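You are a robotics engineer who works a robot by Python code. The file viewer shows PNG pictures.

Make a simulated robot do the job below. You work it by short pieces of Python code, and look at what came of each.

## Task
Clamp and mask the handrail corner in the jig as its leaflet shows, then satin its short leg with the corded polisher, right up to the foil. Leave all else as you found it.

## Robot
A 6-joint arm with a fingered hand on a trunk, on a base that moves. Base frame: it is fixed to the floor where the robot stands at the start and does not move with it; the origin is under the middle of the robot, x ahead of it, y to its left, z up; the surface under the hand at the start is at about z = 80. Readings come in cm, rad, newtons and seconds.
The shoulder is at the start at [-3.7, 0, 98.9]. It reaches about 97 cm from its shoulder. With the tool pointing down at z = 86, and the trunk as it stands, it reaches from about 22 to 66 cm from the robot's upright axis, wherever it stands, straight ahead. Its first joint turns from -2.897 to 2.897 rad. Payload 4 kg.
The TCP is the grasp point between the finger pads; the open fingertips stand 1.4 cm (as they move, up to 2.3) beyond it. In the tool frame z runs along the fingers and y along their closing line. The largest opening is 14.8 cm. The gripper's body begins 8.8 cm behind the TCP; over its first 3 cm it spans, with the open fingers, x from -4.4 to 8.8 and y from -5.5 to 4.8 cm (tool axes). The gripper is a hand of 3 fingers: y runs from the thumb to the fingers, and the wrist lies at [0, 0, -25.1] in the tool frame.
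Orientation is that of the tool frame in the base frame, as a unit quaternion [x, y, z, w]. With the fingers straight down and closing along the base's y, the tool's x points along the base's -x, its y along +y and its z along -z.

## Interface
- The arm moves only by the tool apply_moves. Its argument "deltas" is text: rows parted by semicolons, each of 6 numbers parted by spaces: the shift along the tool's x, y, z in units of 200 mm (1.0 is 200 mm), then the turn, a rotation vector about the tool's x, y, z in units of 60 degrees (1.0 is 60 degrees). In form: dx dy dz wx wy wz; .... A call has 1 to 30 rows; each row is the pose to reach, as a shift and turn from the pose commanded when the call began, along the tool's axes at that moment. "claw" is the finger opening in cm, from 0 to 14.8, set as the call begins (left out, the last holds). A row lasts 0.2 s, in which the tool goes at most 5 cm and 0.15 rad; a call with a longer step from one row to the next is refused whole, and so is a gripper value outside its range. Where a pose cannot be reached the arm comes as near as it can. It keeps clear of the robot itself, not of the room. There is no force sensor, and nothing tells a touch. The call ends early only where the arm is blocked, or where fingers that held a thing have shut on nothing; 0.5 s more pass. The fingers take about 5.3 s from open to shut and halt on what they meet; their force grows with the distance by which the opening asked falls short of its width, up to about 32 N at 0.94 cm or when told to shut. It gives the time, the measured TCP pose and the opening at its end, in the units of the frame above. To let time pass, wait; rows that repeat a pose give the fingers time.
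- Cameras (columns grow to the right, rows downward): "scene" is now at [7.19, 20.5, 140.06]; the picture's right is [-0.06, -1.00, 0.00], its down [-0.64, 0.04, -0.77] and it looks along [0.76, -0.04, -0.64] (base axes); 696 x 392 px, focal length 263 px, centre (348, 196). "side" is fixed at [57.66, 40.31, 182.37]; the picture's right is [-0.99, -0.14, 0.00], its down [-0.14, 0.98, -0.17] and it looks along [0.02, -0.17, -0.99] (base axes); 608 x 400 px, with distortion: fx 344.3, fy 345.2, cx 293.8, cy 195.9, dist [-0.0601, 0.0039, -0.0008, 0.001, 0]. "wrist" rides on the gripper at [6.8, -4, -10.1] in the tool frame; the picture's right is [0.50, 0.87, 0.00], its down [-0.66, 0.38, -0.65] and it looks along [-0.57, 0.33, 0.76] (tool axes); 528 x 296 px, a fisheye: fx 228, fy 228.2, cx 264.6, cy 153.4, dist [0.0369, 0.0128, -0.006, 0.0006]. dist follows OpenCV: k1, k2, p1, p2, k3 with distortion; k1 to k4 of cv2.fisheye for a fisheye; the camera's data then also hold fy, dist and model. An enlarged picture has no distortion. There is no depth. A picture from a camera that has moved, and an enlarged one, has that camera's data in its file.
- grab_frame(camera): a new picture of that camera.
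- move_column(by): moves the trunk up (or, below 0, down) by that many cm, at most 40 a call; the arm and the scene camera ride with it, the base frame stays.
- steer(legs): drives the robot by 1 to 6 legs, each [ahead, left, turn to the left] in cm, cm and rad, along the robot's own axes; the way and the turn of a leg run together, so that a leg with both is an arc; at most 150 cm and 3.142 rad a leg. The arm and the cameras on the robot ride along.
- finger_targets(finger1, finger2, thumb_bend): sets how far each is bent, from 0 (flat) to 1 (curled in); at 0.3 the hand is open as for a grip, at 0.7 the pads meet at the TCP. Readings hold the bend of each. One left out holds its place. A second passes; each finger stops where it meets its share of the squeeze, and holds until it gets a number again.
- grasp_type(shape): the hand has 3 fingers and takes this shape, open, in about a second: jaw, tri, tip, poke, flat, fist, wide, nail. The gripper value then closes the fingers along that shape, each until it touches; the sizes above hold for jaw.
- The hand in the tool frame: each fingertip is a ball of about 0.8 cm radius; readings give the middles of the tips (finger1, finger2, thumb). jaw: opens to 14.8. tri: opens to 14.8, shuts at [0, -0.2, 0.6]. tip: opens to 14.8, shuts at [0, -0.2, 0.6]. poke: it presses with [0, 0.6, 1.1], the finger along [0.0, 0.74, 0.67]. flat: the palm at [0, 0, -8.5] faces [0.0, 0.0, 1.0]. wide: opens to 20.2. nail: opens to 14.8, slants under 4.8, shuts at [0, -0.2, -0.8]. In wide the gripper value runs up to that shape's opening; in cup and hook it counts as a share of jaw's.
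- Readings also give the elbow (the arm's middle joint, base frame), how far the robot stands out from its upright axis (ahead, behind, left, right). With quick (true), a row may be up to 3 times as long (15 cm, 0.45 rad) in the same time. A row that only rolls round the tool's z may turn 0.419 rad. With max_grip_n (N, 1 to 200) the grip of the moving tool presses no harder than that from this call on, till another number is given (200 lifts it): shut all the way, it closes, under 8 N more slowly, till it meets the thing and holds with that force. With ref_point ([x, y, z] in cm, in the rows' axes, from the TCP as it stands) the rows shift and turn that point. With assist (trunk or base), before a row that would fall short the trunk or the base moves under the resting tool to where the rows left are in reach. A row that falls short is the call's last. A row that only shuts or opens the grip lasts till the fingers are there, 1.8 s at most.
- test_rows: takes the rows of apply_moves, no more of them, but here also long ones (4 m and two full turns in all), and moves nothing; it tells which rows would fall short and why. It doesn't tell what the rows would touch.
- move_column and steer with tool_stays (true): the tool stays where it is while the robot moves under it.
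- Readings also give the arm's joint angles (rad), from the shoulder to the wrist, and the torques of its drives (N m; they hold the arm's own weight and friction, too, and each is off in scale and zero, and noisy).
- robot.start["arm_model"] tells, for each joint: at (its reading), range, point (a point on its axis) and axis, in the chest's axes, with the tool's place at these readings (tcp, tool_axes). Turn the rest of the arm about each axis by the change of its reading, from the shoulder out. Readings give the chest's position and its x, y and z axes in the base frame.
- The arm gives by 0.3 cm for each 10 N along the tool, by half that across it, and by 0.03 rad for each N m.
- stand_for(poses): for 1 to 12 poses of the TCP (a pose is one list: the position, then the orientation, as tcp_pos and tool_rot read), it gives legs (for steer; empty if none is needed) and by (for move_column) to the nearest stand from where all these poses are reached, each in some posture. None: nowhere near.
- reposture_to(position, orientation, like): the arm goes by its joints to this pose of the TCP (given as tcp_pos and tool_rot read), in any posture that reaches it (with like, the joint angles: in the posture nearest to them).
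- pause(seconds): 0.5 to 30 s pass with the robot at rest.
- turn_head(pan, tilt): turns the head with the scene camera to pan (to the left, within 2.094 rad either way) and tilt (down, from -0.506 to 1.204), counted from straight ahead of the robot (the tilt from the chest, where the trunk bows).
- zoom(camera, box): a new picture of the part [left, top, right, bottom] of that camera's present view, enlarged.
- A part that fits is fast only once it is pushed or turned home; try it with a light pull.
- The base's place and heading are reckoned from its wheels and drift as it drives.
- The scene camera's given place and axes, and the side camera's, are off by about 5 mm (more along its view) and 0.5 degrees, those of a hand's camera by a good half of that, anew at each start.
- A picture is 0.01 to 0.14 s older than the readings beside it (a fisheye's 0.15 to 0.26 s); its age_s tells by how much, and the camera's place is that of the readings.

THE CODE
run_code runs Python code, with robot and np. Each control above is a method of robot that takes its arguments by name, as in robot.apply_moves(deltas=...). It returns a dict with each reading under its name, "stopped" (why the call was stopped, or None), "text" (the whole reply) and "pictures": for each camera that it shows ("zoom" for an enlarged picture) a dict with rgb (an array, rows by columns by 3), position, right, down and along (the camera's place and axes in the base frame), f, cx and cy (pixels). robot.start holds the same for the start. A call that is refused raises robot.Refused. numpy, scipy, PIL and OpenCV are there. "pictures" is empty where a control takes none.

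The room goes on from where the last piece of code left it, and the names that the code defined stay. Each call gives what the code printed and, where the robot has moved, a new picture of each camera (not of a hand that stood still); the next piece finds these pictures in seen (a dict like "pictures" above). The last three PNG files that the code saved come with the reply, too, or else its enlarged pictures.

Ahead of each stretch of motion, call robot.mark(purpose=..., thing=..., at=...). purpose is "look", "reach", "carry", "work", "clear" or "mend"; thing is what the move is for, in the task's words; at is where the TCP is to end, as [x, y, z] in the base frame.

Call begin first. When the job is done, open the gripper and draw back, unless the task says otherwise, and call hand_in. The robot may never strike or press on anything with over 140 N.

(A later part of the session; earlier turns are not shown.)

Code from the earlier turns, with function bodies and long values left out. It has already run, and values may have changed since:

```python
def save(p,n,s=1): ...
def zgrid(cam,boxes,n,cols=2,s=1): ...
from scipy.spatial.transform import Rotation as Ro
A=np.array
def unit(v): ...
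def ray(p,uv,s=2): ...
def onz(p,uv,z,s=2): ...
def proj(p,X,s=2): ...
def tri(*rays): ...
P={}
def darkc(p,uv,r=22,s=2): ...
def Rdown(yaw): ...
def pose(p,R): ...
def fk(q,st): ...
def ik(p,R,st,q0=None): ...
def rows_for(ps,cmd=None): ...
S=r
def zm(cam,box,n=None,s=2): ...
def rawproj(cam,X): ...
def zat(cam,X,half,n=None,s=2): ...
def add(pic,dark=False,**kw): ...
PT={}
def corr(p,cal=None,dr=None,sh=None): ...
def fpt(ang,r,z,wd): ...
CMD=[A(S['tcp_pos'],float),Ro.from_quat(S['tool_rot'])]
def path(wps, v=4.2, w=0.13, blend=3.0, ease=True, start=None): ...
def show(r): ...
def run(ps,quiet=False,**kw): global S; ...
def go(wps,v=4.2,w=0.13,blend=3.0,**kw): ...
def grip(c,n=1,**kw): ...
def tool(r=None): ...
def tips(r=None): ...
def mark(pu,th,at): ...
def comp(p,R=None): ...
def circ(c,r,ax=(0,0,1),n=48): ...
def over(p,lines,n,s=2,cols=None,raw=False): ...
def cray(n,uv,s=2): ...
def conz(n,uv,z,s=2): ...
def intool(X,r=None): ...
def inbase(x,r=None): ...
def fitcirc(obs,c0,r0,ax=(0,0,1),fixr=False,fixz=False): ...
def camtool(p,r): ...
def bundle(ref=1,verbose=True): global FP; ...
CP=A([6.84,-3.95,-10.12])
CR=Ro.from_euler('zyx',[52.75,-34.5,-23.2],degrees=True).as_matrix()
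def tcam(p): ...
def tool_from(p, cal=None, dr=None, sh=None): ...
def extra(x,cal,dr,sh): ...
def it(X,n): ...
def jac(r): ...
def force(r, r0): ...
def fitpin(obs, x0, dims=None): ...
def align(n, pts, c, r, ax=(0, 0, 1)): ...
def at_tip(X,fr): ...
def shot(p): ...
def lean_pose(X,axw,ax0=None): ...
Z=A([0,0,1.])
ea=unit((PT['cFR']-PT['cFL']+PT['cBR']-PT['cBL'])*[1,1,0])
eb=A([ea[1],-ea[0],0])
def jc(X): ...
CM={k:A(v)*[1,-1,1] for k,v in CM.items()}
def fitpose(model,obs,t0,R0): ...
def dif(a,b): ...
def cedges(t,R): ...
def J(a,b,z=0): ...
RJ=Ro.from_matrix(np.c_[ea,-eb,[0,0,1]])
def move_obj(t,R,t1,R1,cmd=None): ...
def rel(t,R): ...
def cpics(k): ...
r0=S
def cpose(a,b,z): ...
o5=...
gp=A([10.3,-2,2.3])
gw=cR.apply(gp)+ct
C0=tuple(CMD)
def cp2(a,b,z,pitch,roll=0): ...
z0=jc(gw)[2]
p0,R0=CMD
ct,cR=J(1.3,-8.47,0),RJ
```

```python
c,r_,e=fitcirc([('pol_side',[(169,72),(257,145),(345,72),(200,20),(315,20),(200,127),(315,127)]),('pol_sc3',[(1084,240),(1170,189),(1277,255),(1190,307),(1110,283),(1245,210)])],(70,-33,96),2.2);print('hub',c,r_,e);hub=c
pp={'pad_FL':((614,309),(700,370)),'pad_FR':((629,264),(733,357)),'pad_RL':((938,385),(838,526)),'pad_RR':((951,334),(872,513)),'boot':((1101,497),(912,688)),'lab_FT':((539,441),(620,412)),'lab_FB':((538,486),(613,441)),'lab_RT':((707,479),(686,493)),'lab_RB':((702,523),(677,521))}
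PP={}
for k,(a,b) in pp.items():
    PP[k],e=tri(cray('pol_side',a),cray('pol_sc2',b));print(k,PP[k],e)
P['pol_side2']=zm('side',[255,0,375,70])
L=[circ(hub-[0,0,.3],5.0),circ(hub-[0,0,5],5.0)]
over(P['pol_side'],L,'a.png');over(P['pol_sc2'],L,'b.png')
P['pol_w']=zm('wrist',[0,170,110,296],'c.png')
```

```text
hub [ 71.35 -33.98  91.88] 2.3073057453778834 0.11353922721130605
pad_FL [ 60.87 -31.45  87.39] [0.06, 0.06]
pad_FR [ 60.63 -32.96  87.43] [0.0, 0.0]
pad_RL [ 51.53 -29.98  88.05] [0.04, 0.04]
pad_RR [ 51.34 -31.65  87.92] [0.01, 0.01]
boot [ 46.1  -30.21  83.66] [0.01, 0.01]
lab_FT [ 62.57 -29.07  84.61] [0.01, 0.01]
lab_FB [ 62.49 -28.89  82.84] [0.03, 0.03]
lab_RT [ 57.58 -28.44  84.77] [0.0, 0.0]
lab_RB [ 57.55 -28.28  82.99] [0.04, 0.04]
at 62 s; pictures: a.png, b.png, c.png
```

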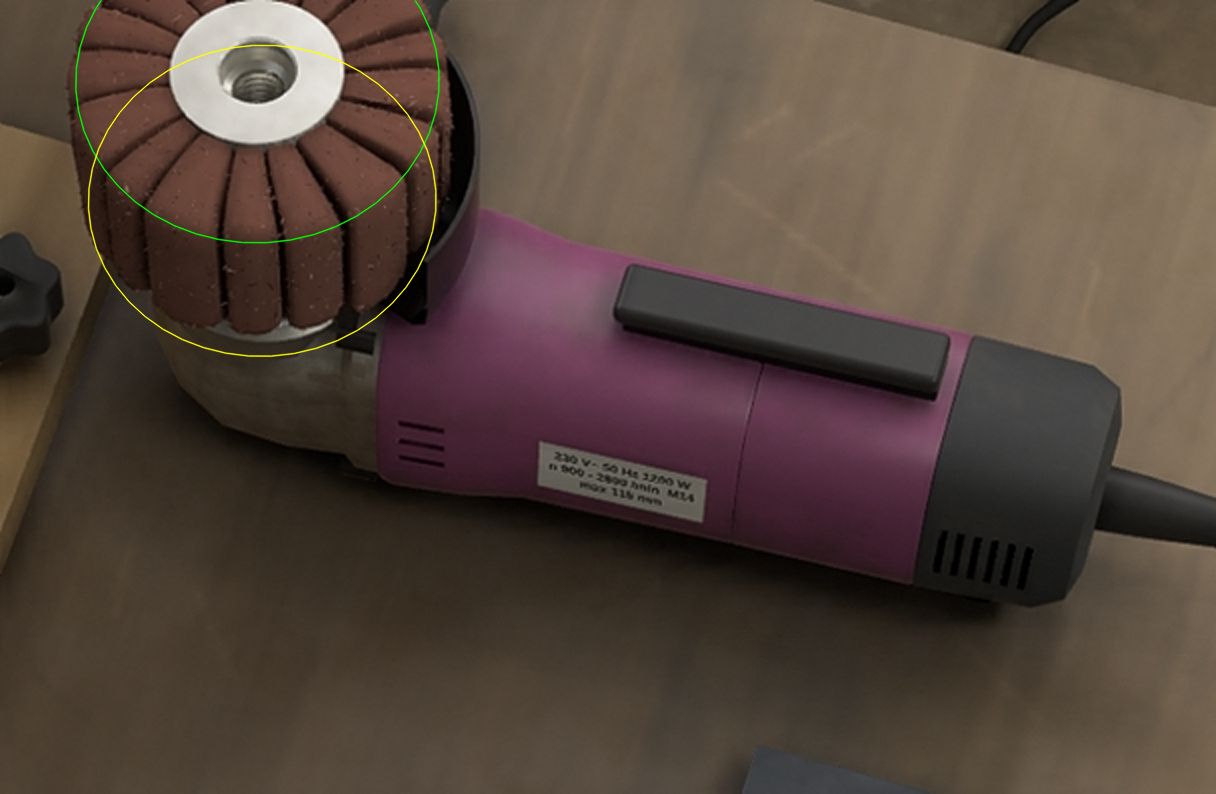

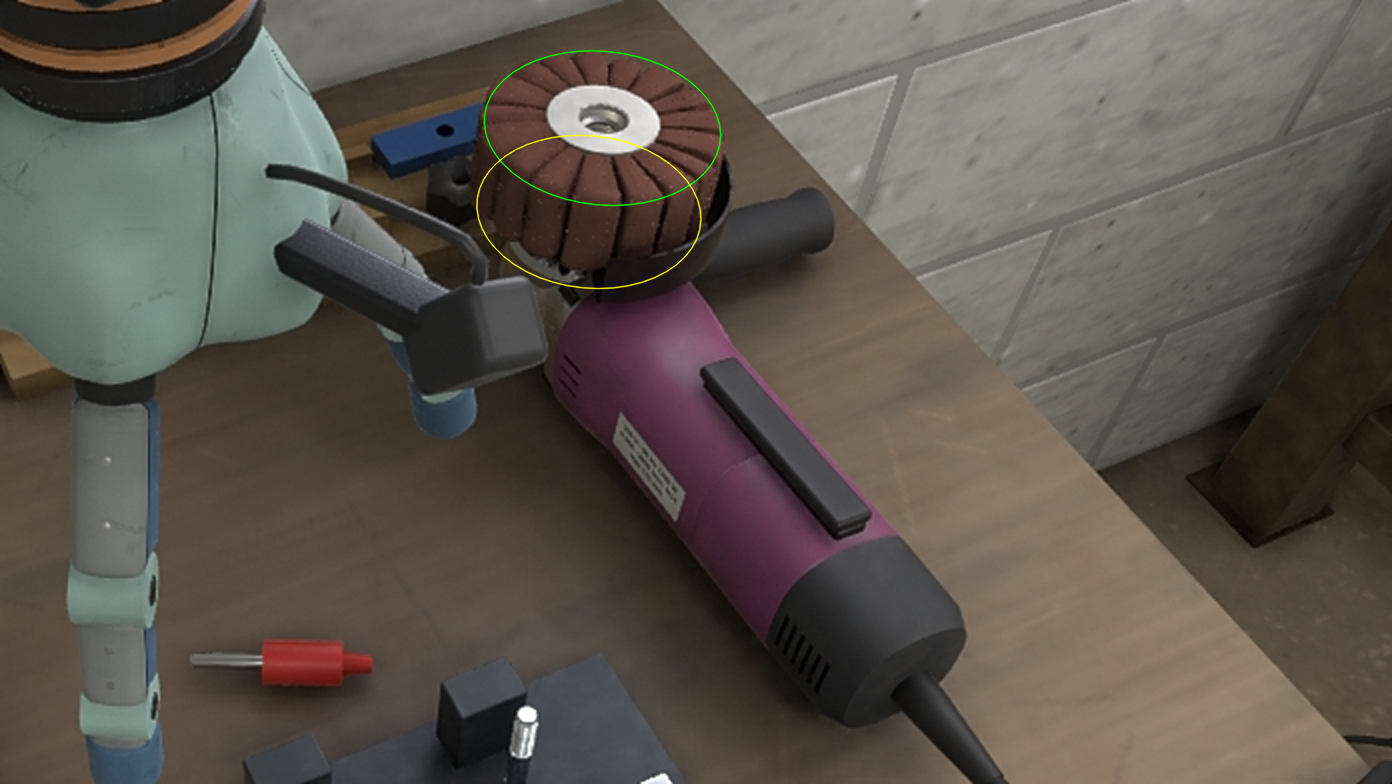

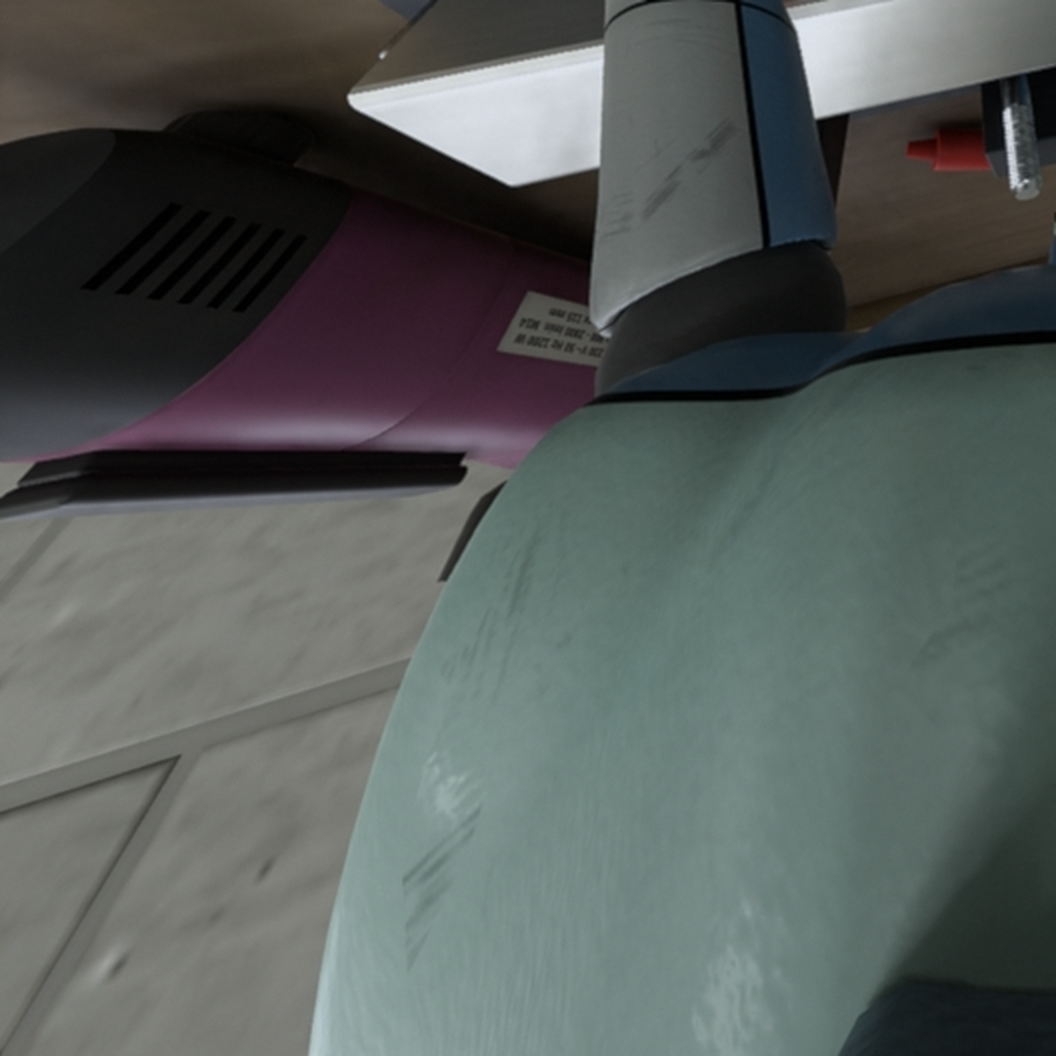

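```python
def dirv(deg): return A([np.cos(np.radians(deg)),np.sin(np.radians(deg)),0])
def fplane(n,uv,ang,wd):
    o,d=ray(corr(tcam(P[n]),None,{},{}),uv);nn=dirv(ang+90);X=o+d*(wd-o@nn)/(d@nn);return A([X@dirv(ang),X[2]])
print('r2.75',fplane('w2',(788,436),30,-.86),fplane('w2',(997,552),30,-.93))
print('r4.5',fplane('c1',(741,531),30,-.86),fplane('c1',(859,612),30,-.93),fplane('c1',(317,553),270,.86),fplane('c1',(150,612),270,.93))
g=PT['strap1']+2.0*dirv(8.5);g[2]=83.7
go([(CMD[0]+[0,.1,6],CMD[1])],v=2.5,quiet=True)
mark('reach','blue strap',g)
go([((50,-5,93.5),Rdown(-38)),(g+[-3,1,9.5],Rdown(-21.5)),(g+[0,0,3],Rdown(-21.5))],claw=4.4)
P['s1']=zm('wrist',[150,0,380,230],'a.png');P['s1s']=zat('scene',PT['strap1'],7,'b.png')
P['jig_sc3']=zm('scene',[275,205,425,335],'c.png')
```

```text
r2.75 [ 4.37 -0.82] [ 5.49 -4.03]
r4.5 [ 5.8  -1.12] [ 6.36 -4.46] [ 5.13 -1.43] [ 6.47 -4.54]
t 67.2 tcp [85.3, -22.41, 86.79] err [-0.18 -0.07  0.09] rot [-0.02 -0.11 -0.06] w 4.32 stopped None
  bend [0.58, 0.58, 0.59] tips [[2.55, 1.58, 0.6], [-2.6, 1.48, 0.67], [0.0, -3.05, 0.58]] 
  q [0.037, 0.787, 0.0, 0.82, 0.005, 1.332, -1.386] tau [0.81, -35.27, 1.1, -10.27, -0.07, 0.16, -0.01] chest [15.84, -8.98, 99.45]
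at 67 s; pictures: scene, wrist, side, a.png, b.png, c.png
```

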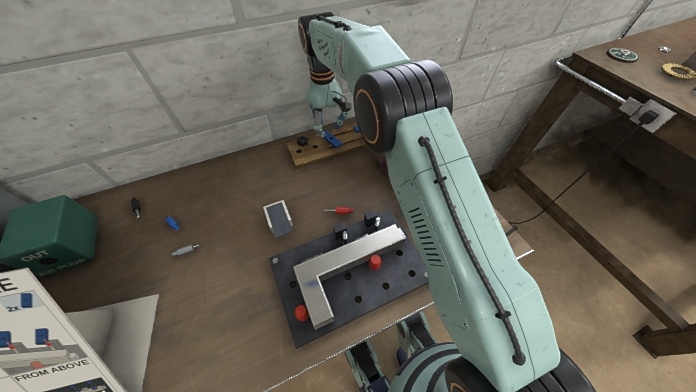

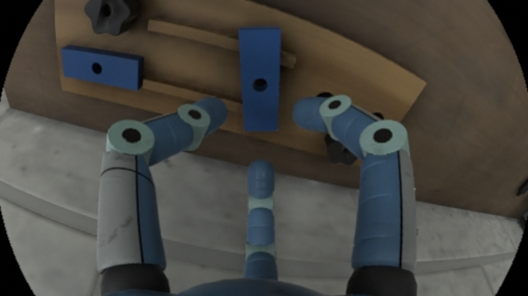

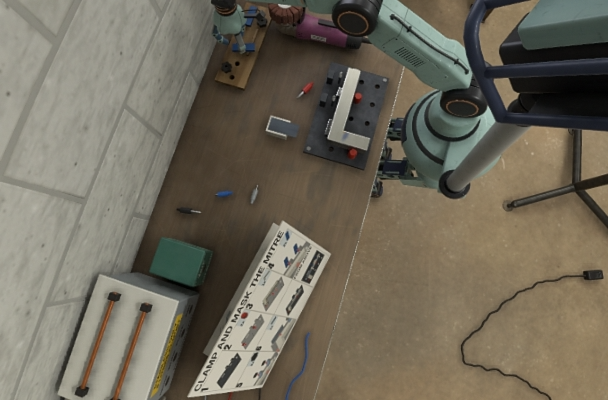

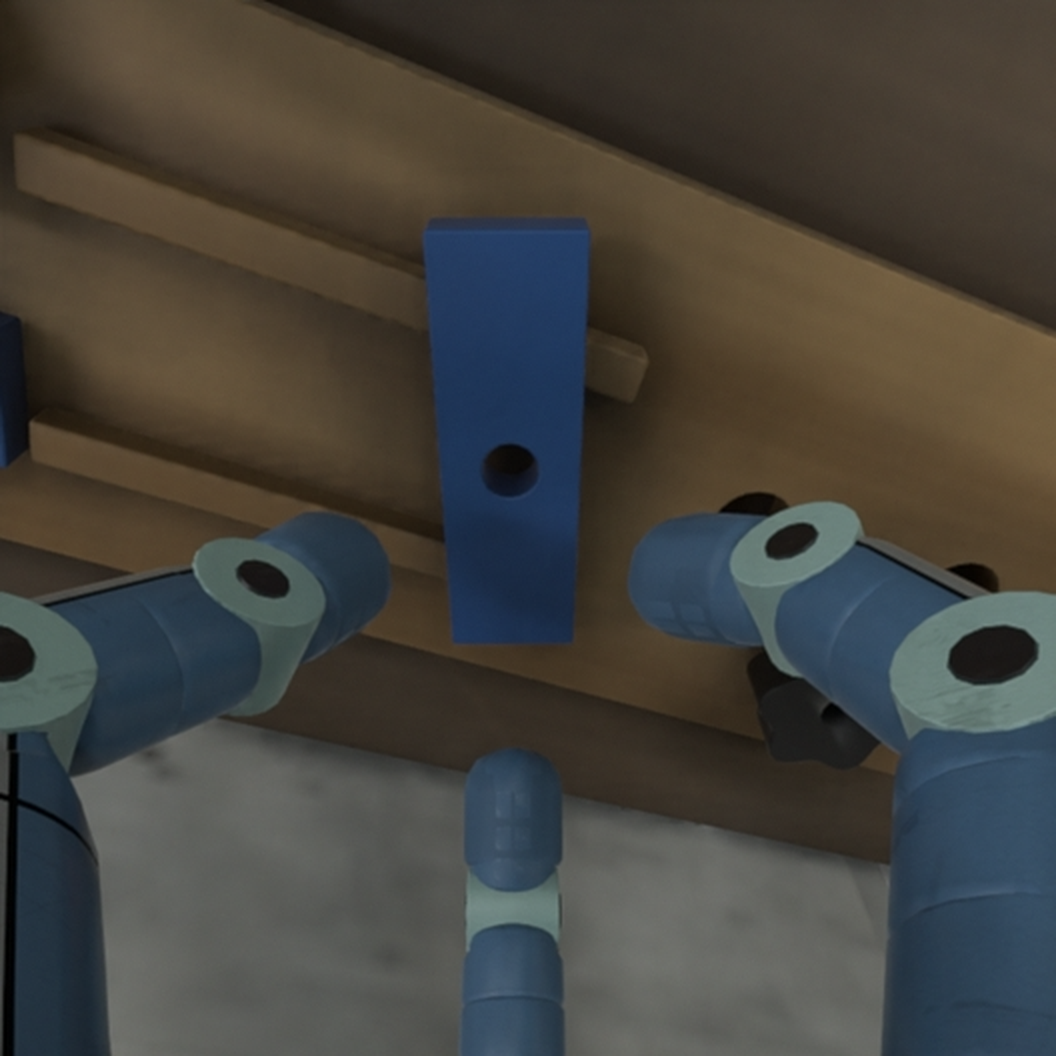

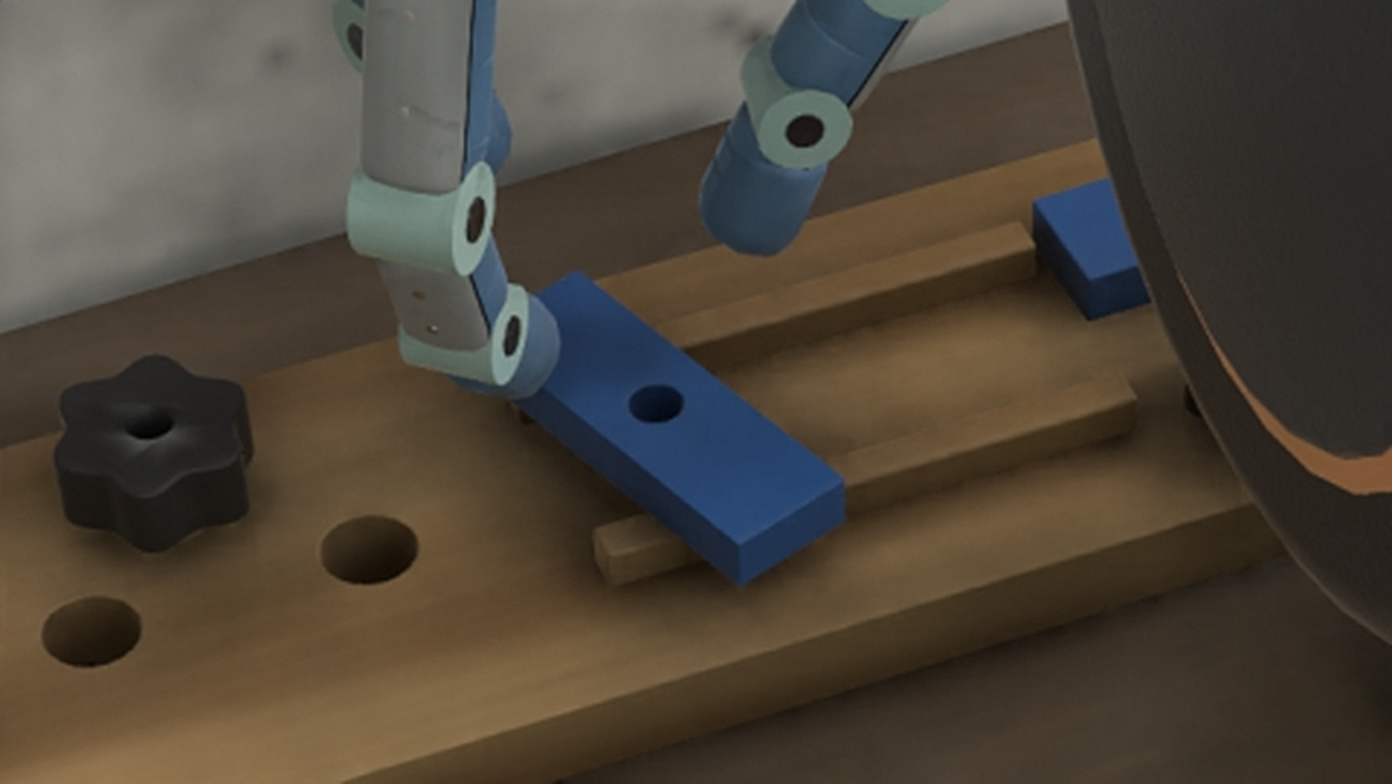

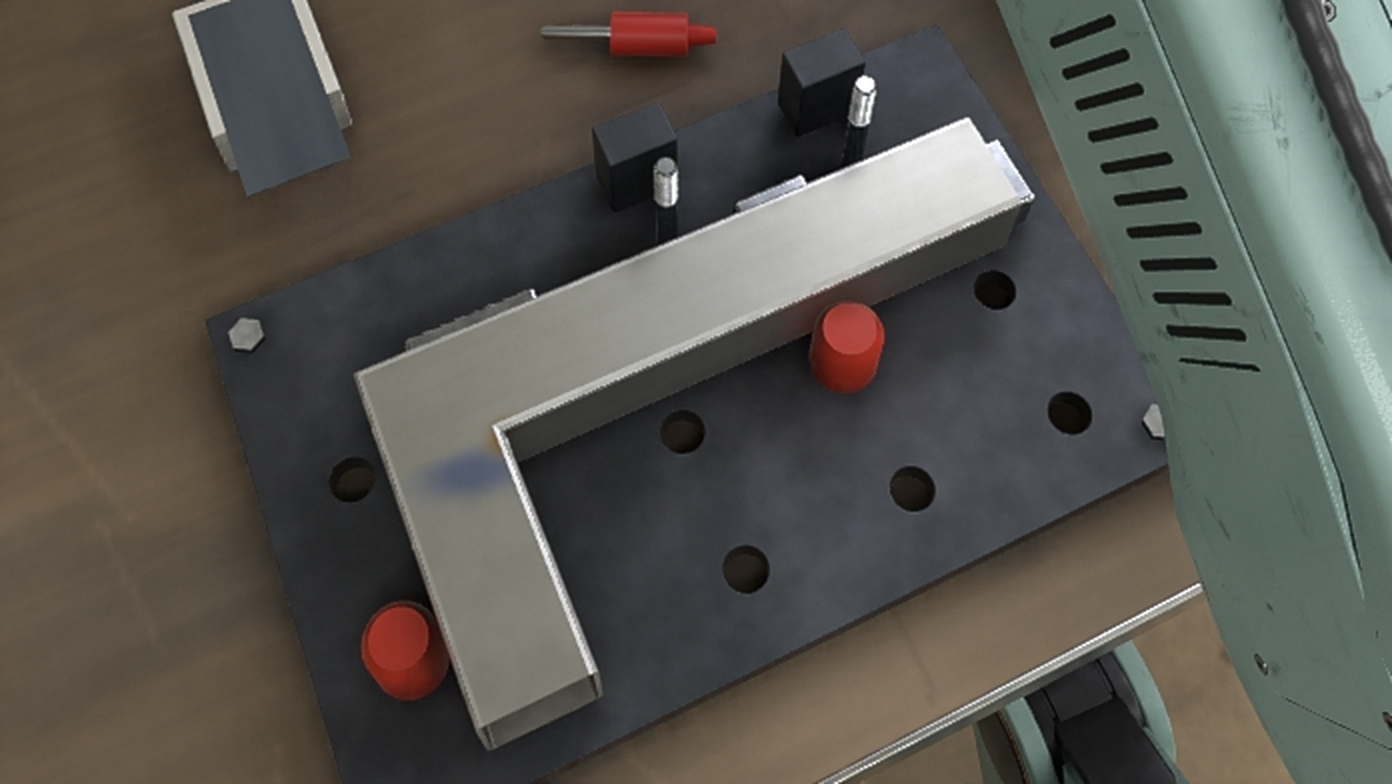

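```python
def wcmd(n,w=.6):
    # re-pose a wrist picture on a blend of the commanded and read pose
    p=P[n];t=w*CMD[0]+(1-w)*(tool()[0]+tool_from(p)[0])/2;R=Ro.concatenate([CMD[1],tool()[1]]).mean().as_matrix();M=R@CR
    q=dict(p);q.update(position=t+R@CP,right=M[:,0],down=M[:,1],along=M[:,2]);P[n]=q
wcmd('s1')
for k,uv in dict(strap1=(510,471),s1FR=(423,232),s1FL=(591,232),s1BR=(453,644),s1BL=(574,642)).items(): print(k,conz('s1',uv,83.33)-PT[k])
for uv in((443,548),(443,580),(340,521)): X=conz('s1',uv,82.33)-g;print('rail',X@dirv(8.5),X@dirv(98.5))
d=conz('s1',(510,471),83.33)-PT['strap1']
g1=g+d*[1,1,0];g1[2]=83.65
r0=S
go([(g1,CMD[1])],v=1.3)
grip(0,max_grip_n=10)
mark('carry','blue strap',PT['studL']+2*dirv(-8.8))
go([(g1+[0,0,3],CMD[1])],v=1.3)
P['s2']=zm('wrist',[170,20,350,200],'a.png');P['s2s']=zat('scene',PT['strap1']+[0,0,3],5,'b.png')
```

```text
strap1 [-0.06 -0.02 -0.02]
s1FR [-0.01 -0.03 -0.01]
s1FL [ 0.02 -0.01 -0.  ]
s1BR [-0.07 -0.02 -0.  ]
s1BL [-0.12  0.01  0.02]
rail -0.05210969171517091 -1.3499434308575224
rail 0.6652269343857691 -1.3956688710583192
rail -0.6256229493240878 -3.277871093819953
t 68.4 tcp [85.39, -22.41, 83.54] err [-0.03 -0.06 -0.11] rot [-0.02 -0.11 -0.18] w 4.32 stopped None
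  bend [0.58, 0.58, 0.59] tips [[2.55, 1.58, 0.6], [-2.6, 1.48, 0.67], [0.0, -3.05, 0.58]] 
  q [0.037, 0.812, 0.0, 0.867, 0.005, 1.262, -1.386] tau [0.96, -36.74, 0.98, -9.97, -0.07, 0.13, -0.02] chest [15.85, -8.99, 99.45]
t 69.8 tcp [85.4, -22.41, 83.57] err [-0.02 -0.06 -0.08] rot [-0.02 -0.11 -0.06] w 2.71 stopped None
  bend [0.63, 0.63, 0.63] tips [[1.89, 1.1, 0.47], [-1.78, 1.05, 0.43], [-0.02, -1.96, 0.5]] 
  q [0.037, 0.81, 0.0, 0.867, 0.005, 1.26, -1.386] tau [0.95, -35.96, 0.62, -10.65, -0.06, 0.24, -0.01] chest [15.85, -8.99, 99.45]
t 71.2 tcp [85.39, -22.38, 86.65] err [-0.03 -0.03  0.  ] rot [-0.04 -0.23 -0.18] w 2.53 stopped None
  bend [0.63, 0.65, 0.63] tips [[1.84, 1.09, 0.65], [-1.6, 0.87, 0.43], [0.02, -2.01, 0.59]] 
  q [0.037, 0.784, 0.0, 0.829, 0.005, 1.323, -1.386] tau [0.32, -35.77, 0.76, -11.27, -0.03, 0.35, 0.0] chest [15.85, -8.99, 99.45]
at 71 s; pictures: scene, wrist, side, a.png, b.png
```

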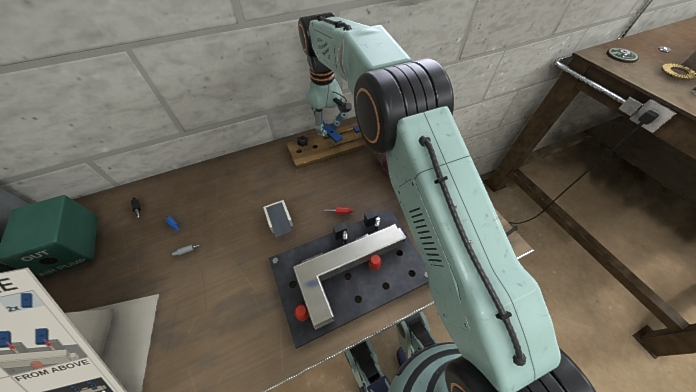

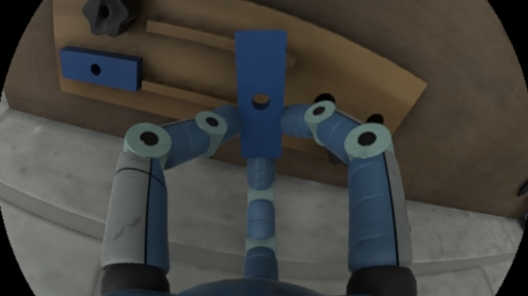

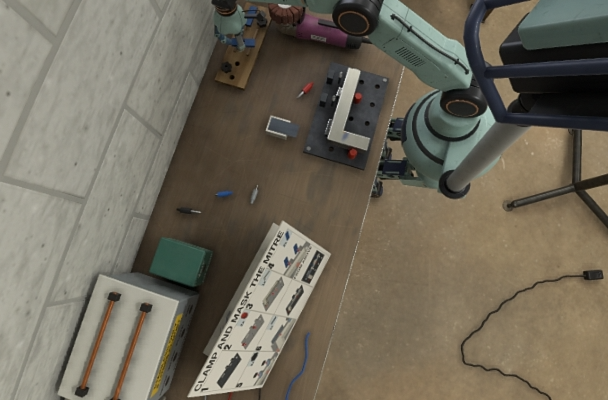

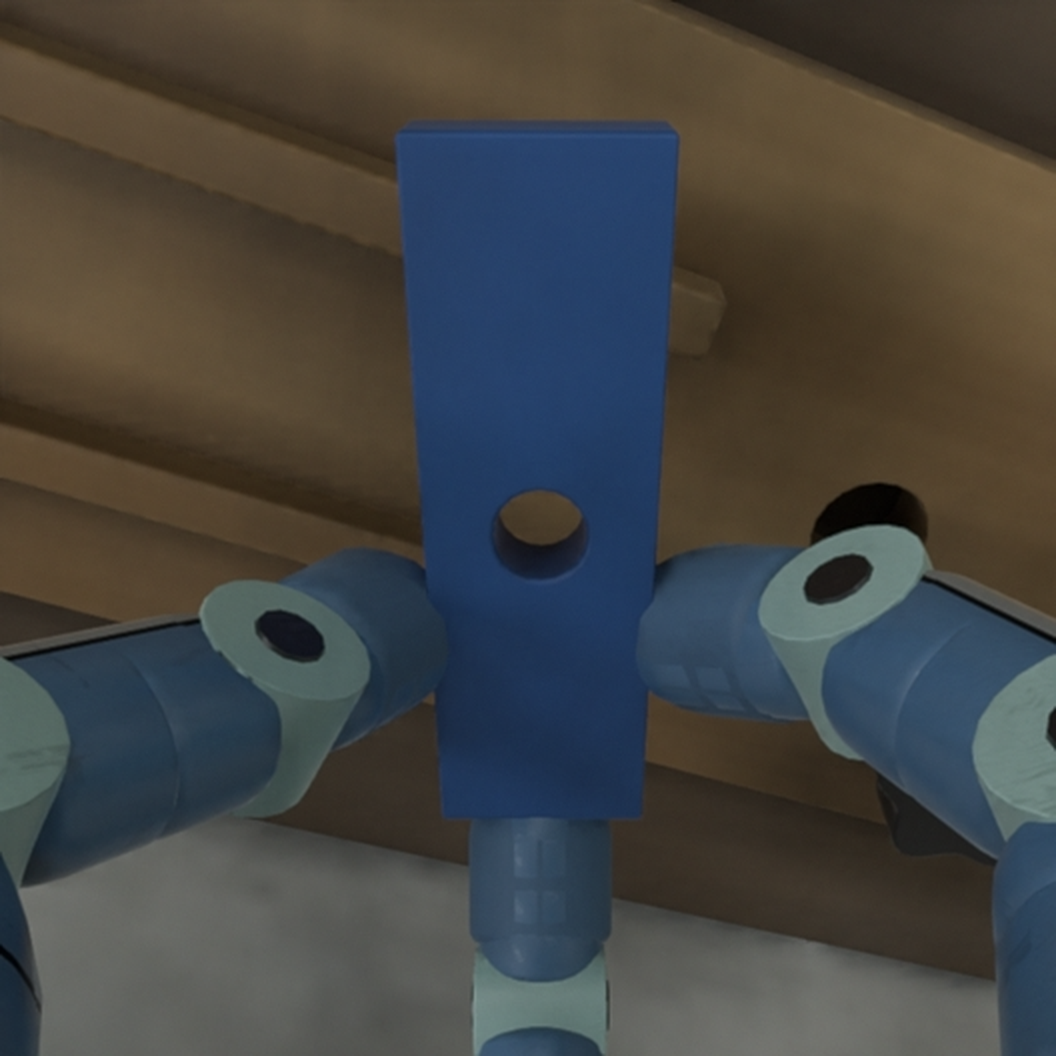

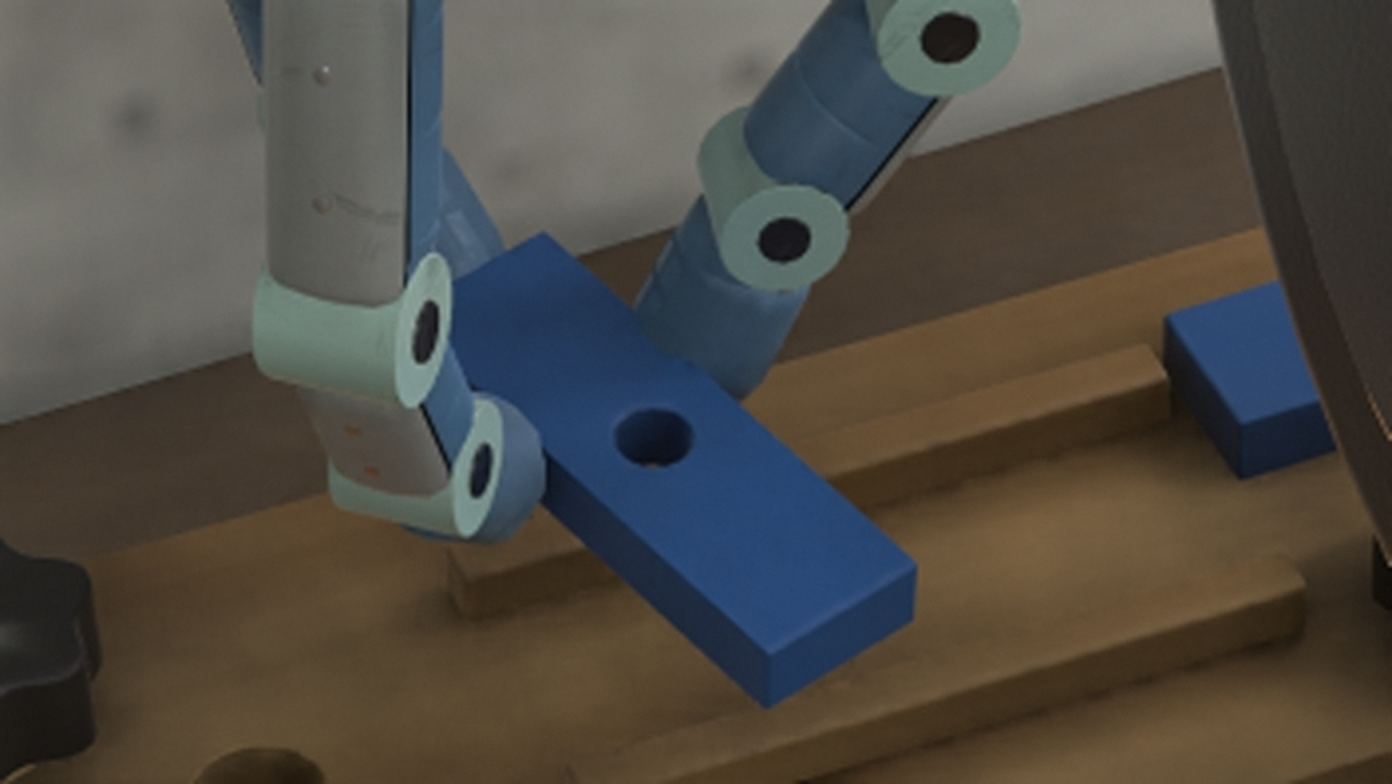

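```python
SM={'FL':(-3.62,1.18,0),'FR':(-3.62,-1.18,0),'BL':(3.62,1.18,0),'BR':(3.62,-1.18,0),'H':(0,0,0),'FLb':(-3.62,1.18,-.98),'FRb':(-3.62,-1.18,-.98)};SM={k:A(v,float) for k,v in SM.items()}
wcmd('s2')
ow=dict(FR=(396,134),FL=(680,134),BR=(442,819),BL=(642,819),H=(540,534),FRb=(408,122),FLb=(668,122))
st,sR=fitpose(SM,{'s2':ow,'s2s':dict(H=(654,437),FL=(768,655),FR=(917,565),BR=(543,232),FLb=(767,710),FRb=(915,616))},PT['strap1']+[0,0,3],Ro.identity())
print(st,sR.as_euler('ZYX',degrees=True));a,b=fitpose(SM,{'s2':ow},st,sR);print(a,b.as_euler('ZYX',degrees=True))
print(fitcirc([('s2',[(490,534),(540,488),(590,534),(540,580)])],st,.47,sR.apply(Z),fixz=True))
RS=Ro.from_euler('z',-8.8,degrees=True);sl=PT['studL'].copy();sl[2]=87.5
T=move_obj(st,sR,sl+[0,0,1.8],RS)
go([(CMD[0]+[-4,2,6],CMD[1]),(T[0]+[3,-1,3.5],T[1]),T],v=3.5)
def spics(k,c):
    P[k]=zm('wrist',[170,20,350,200],'a.png');wcmd(k);P[k+'s']=zat('scene',c,4.5,'b.png');P[k+'d']=zat('side',c,4.5,'c.png')
spics('s3',sl)
```

```text
res [ 4.  0. -0.  2.  3.  1. -3. -0.  1.  5.  2. -0.  0.  1.  1.  1.  4. -0.  4. -2.  0. -0.  5.  1.  4.  3.]
[ 83.14 -22.61  86.12] [ 8.18 -4.85 -1.05]
res [ 2. -1. -2.  0.  3.  0. -3. -0.  0.  5.  1. -1. -0. -1.]
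[ 83.14 -22.62  86.12] [ 8.35 -4.81 -0.46]
(array([ 83.1 , -22.63,  86.12]), np.float64(0.5068208372268473), np.float64(0.006775858782661626))
t 74.3 tcp [54.87, -7.93, 89.6] err [-0.28  0.12 -0.03] rot [-0.01 -0.27  0.11] w 2.52 stopped None
  bend [0.64, 0.65, 0.63] tips [[1.87, 1.0, 0.41], [-1.64, 0.91, 0.48], [0.02, -2.01, 0.59]] 
  q [-0.195, -0.026, 0.0, 2.138, -0.009, 0.908, -0.862] tau [0.74, -16.69, 0.84, -8.42, 0.07, 0.28, -0.02] chest [15.86, -8.98, 99.45]
at 74 s; pictures: scene, wrist, side, a.png, b.png, c.png
```

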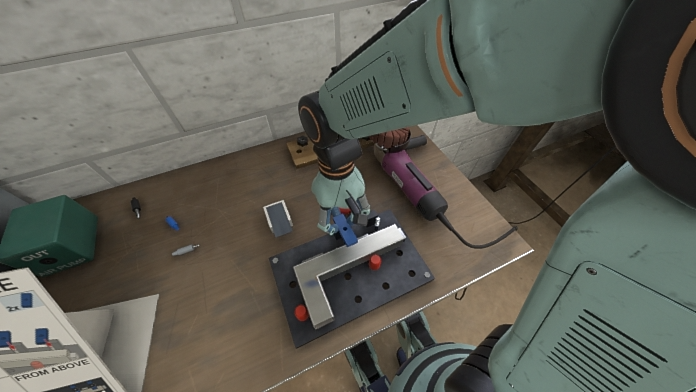

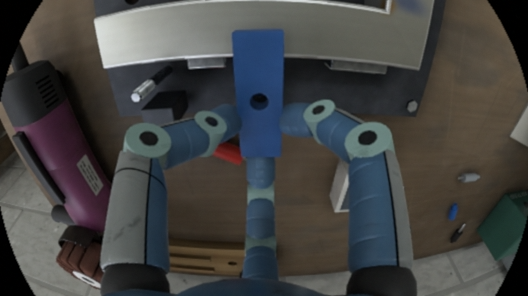

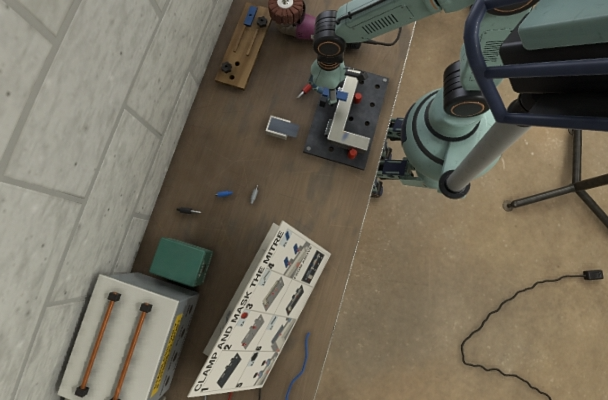

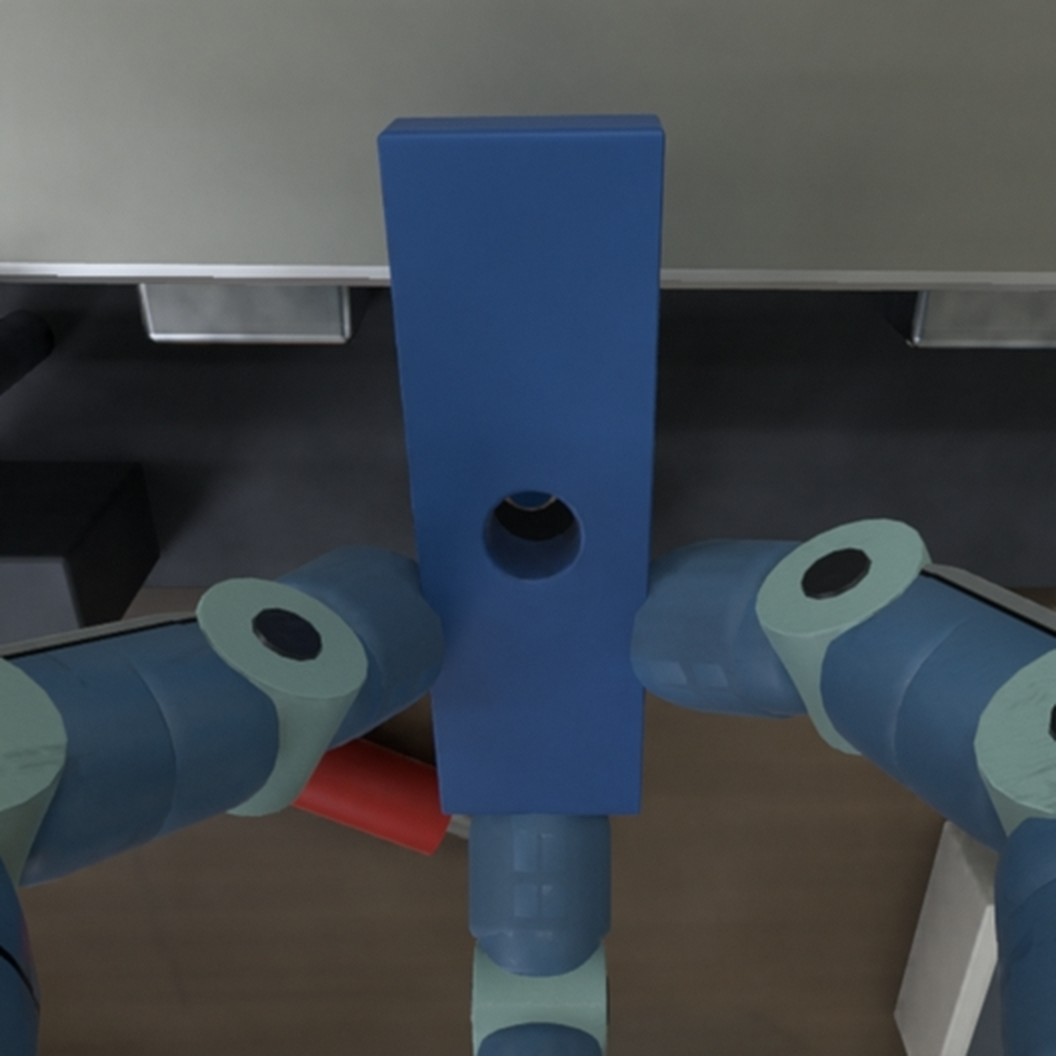

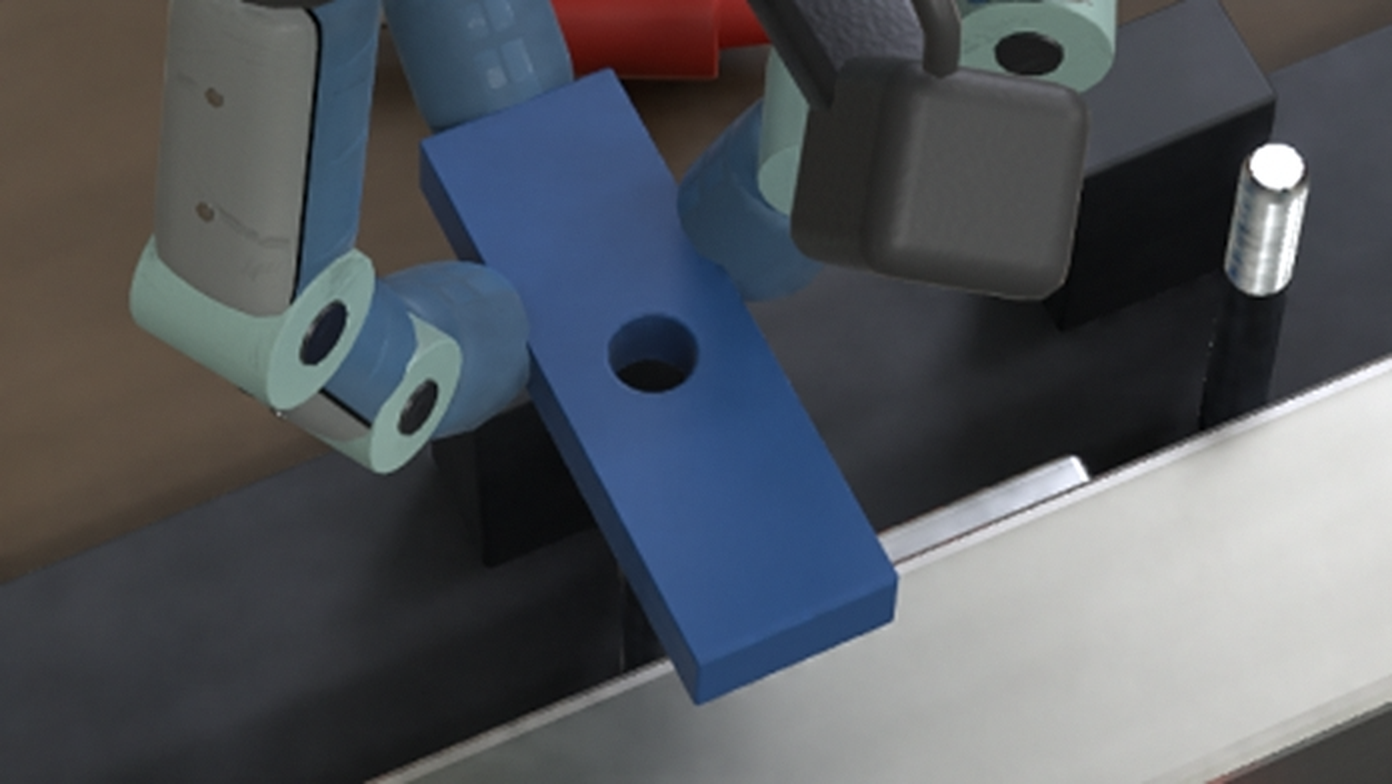

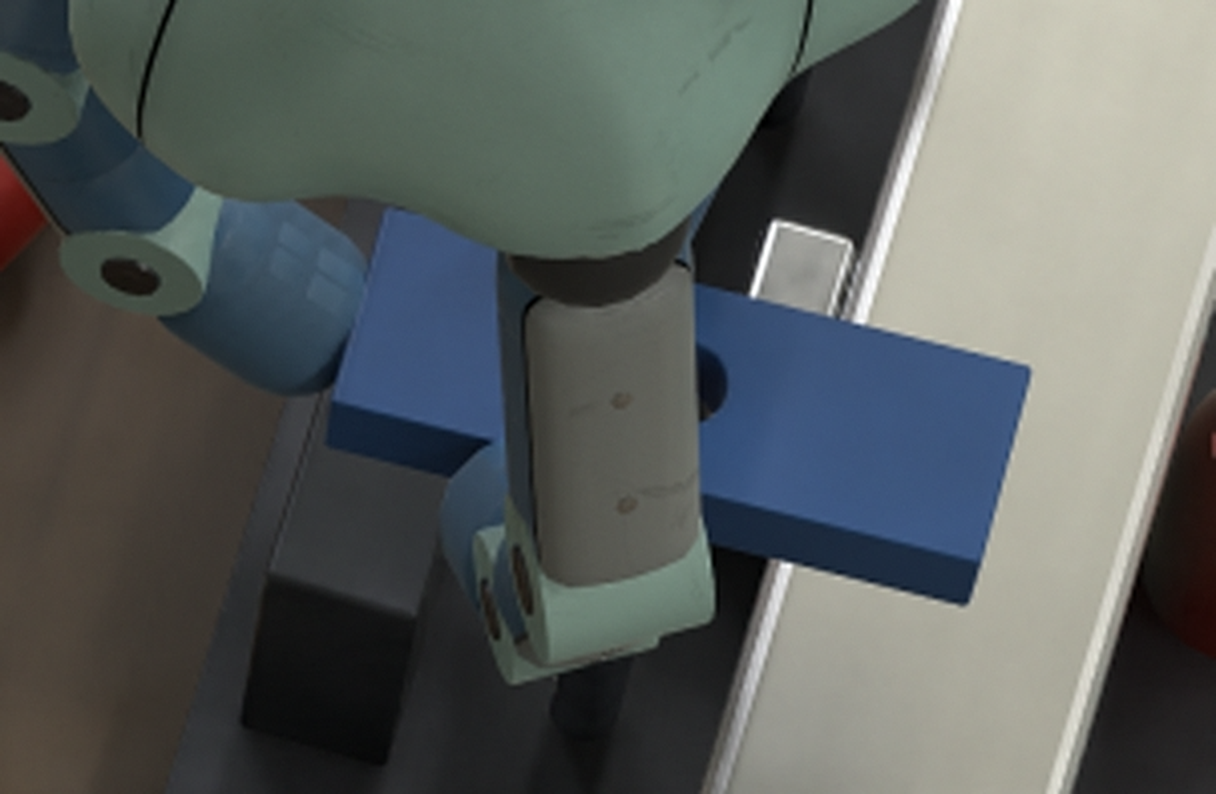

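```python
def sfix(n,ref='jig_sc2'):
    q=dict(P[n]);q.update({k:P[ref][k] for k in('position','right','down','along')});P[n]=q
sfix('s3s');sfix('jig_sc3')
print('studR chk',conz('s3s',(1276,167),87.5)-PT['studR'])
SL=tri(cray('jig_sc3',(665.5,165)),cray('jig_side',(532,264)))[0];SR=tri(cray('s3s',(1276,167)),cray('c5d',(582,125.5)))[0];print(SL,SR,'foot',conz('s3d',(584,708),81.04))
st,sR=fitpose(SM,{'s3s':dict(H=(653,353),FL=(700,664),FR=(898,575),BR=(611,68),BL=(420,143),FLb=(699,706),FRb=(894,618)),'s3d':dict(BR=(387,209),BL=(331,401),FL=(976,562),FR=(1032,368),FLb=(967,606))},sl+[0,0,1.8],RS)
print(st,sR.as_euler('ZYX',degrees=True),'hole bottom',st-sR.apply(Z)*.98)
a,b=fitpose(SM,{'s3':dict(FR=(377,137),FL=(665,131),BR=(442,814),BL=(641,814),H=(533,534))},st,sR);print(a,b.as_euler('ZYX',degrees=True),a-b.apply(Z)*.98)
print('stud in wrist',fitcirc([('s3',[(504,497),(517,507),(531,510),(546,506),(557,497)])],sl,.36,fixr=True,fixz=True))
```

```text
studR chk [ 0.05 -0.03 -0.03]
[52.89 -7.61 87.52] [ 51.61 -15.48  87.57] foot [52.89 -7.62 81.04]
res [-1.  0. -2.  0. -0.  3. -0. -0.  1. -0. -1.  1.  1.  3. -6. -2. -7.  1.  2. -0.  0. -3.  1. -2.]
[52.74 -7.57 89.36] [-7.72  2.08  1.03] hole bottom [52.71 -7.55 88.38]
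res [ 1. -2. -1. -0.  3.  0. -2. -1.  0.  5.]
[52.76 -7.64 89.37] [-7.4   2.27  1.95] [52.73 -7.6  88.39]
stud in wrist (array([52.84, -7.67, 87.5 ]), np.float64(0.3600627905304515), np.float64(0.007691545855222248))
at 74 s; pictures: none, as the robot has not moved
```

```python
C0=tuple(CMD);r0=S
def sp(z,tgt): return move_obj(st,sR,A([tgt[0],tgt[1],z]),RS,C0)
tg=SL+[-.02,0,0]
run([sp(z,tg) for z in(89.15,88.9,88.6,88.3,87.9,87.4)]);print(force(S,r0))
P['s4']=zm('wrist',[170,20,350,200],'a.png',1);P['s4s']=zat('scene',sl,4.5,'b.png',1)
```

```text
t 76.0 tcp [55.22, -7.92, 87.67] err [-0.04  0.21 -0.1 ] rot [ 0.04 -0.1   0.01] w 2.63 stopped None
  bend [0.64, 0.65, 0.63] tips [[1.87, 1.0, 0.41], [-1.64, 0.91, 0.48], [0.02, -2.01, 0.59]] 
  q [-0.206, -0.007, 0.0, 2.18, -0.04, 0.815, -0.806] tau [0.49, -17.14, 0.45, -8.52, -0.01, 0.33, -0.04] chest [15.85, -8.99, 99.45]
[-0.41  0.4   1.29]
at 76 s; pictures: scene, wrist, side, a.png, b.png
```

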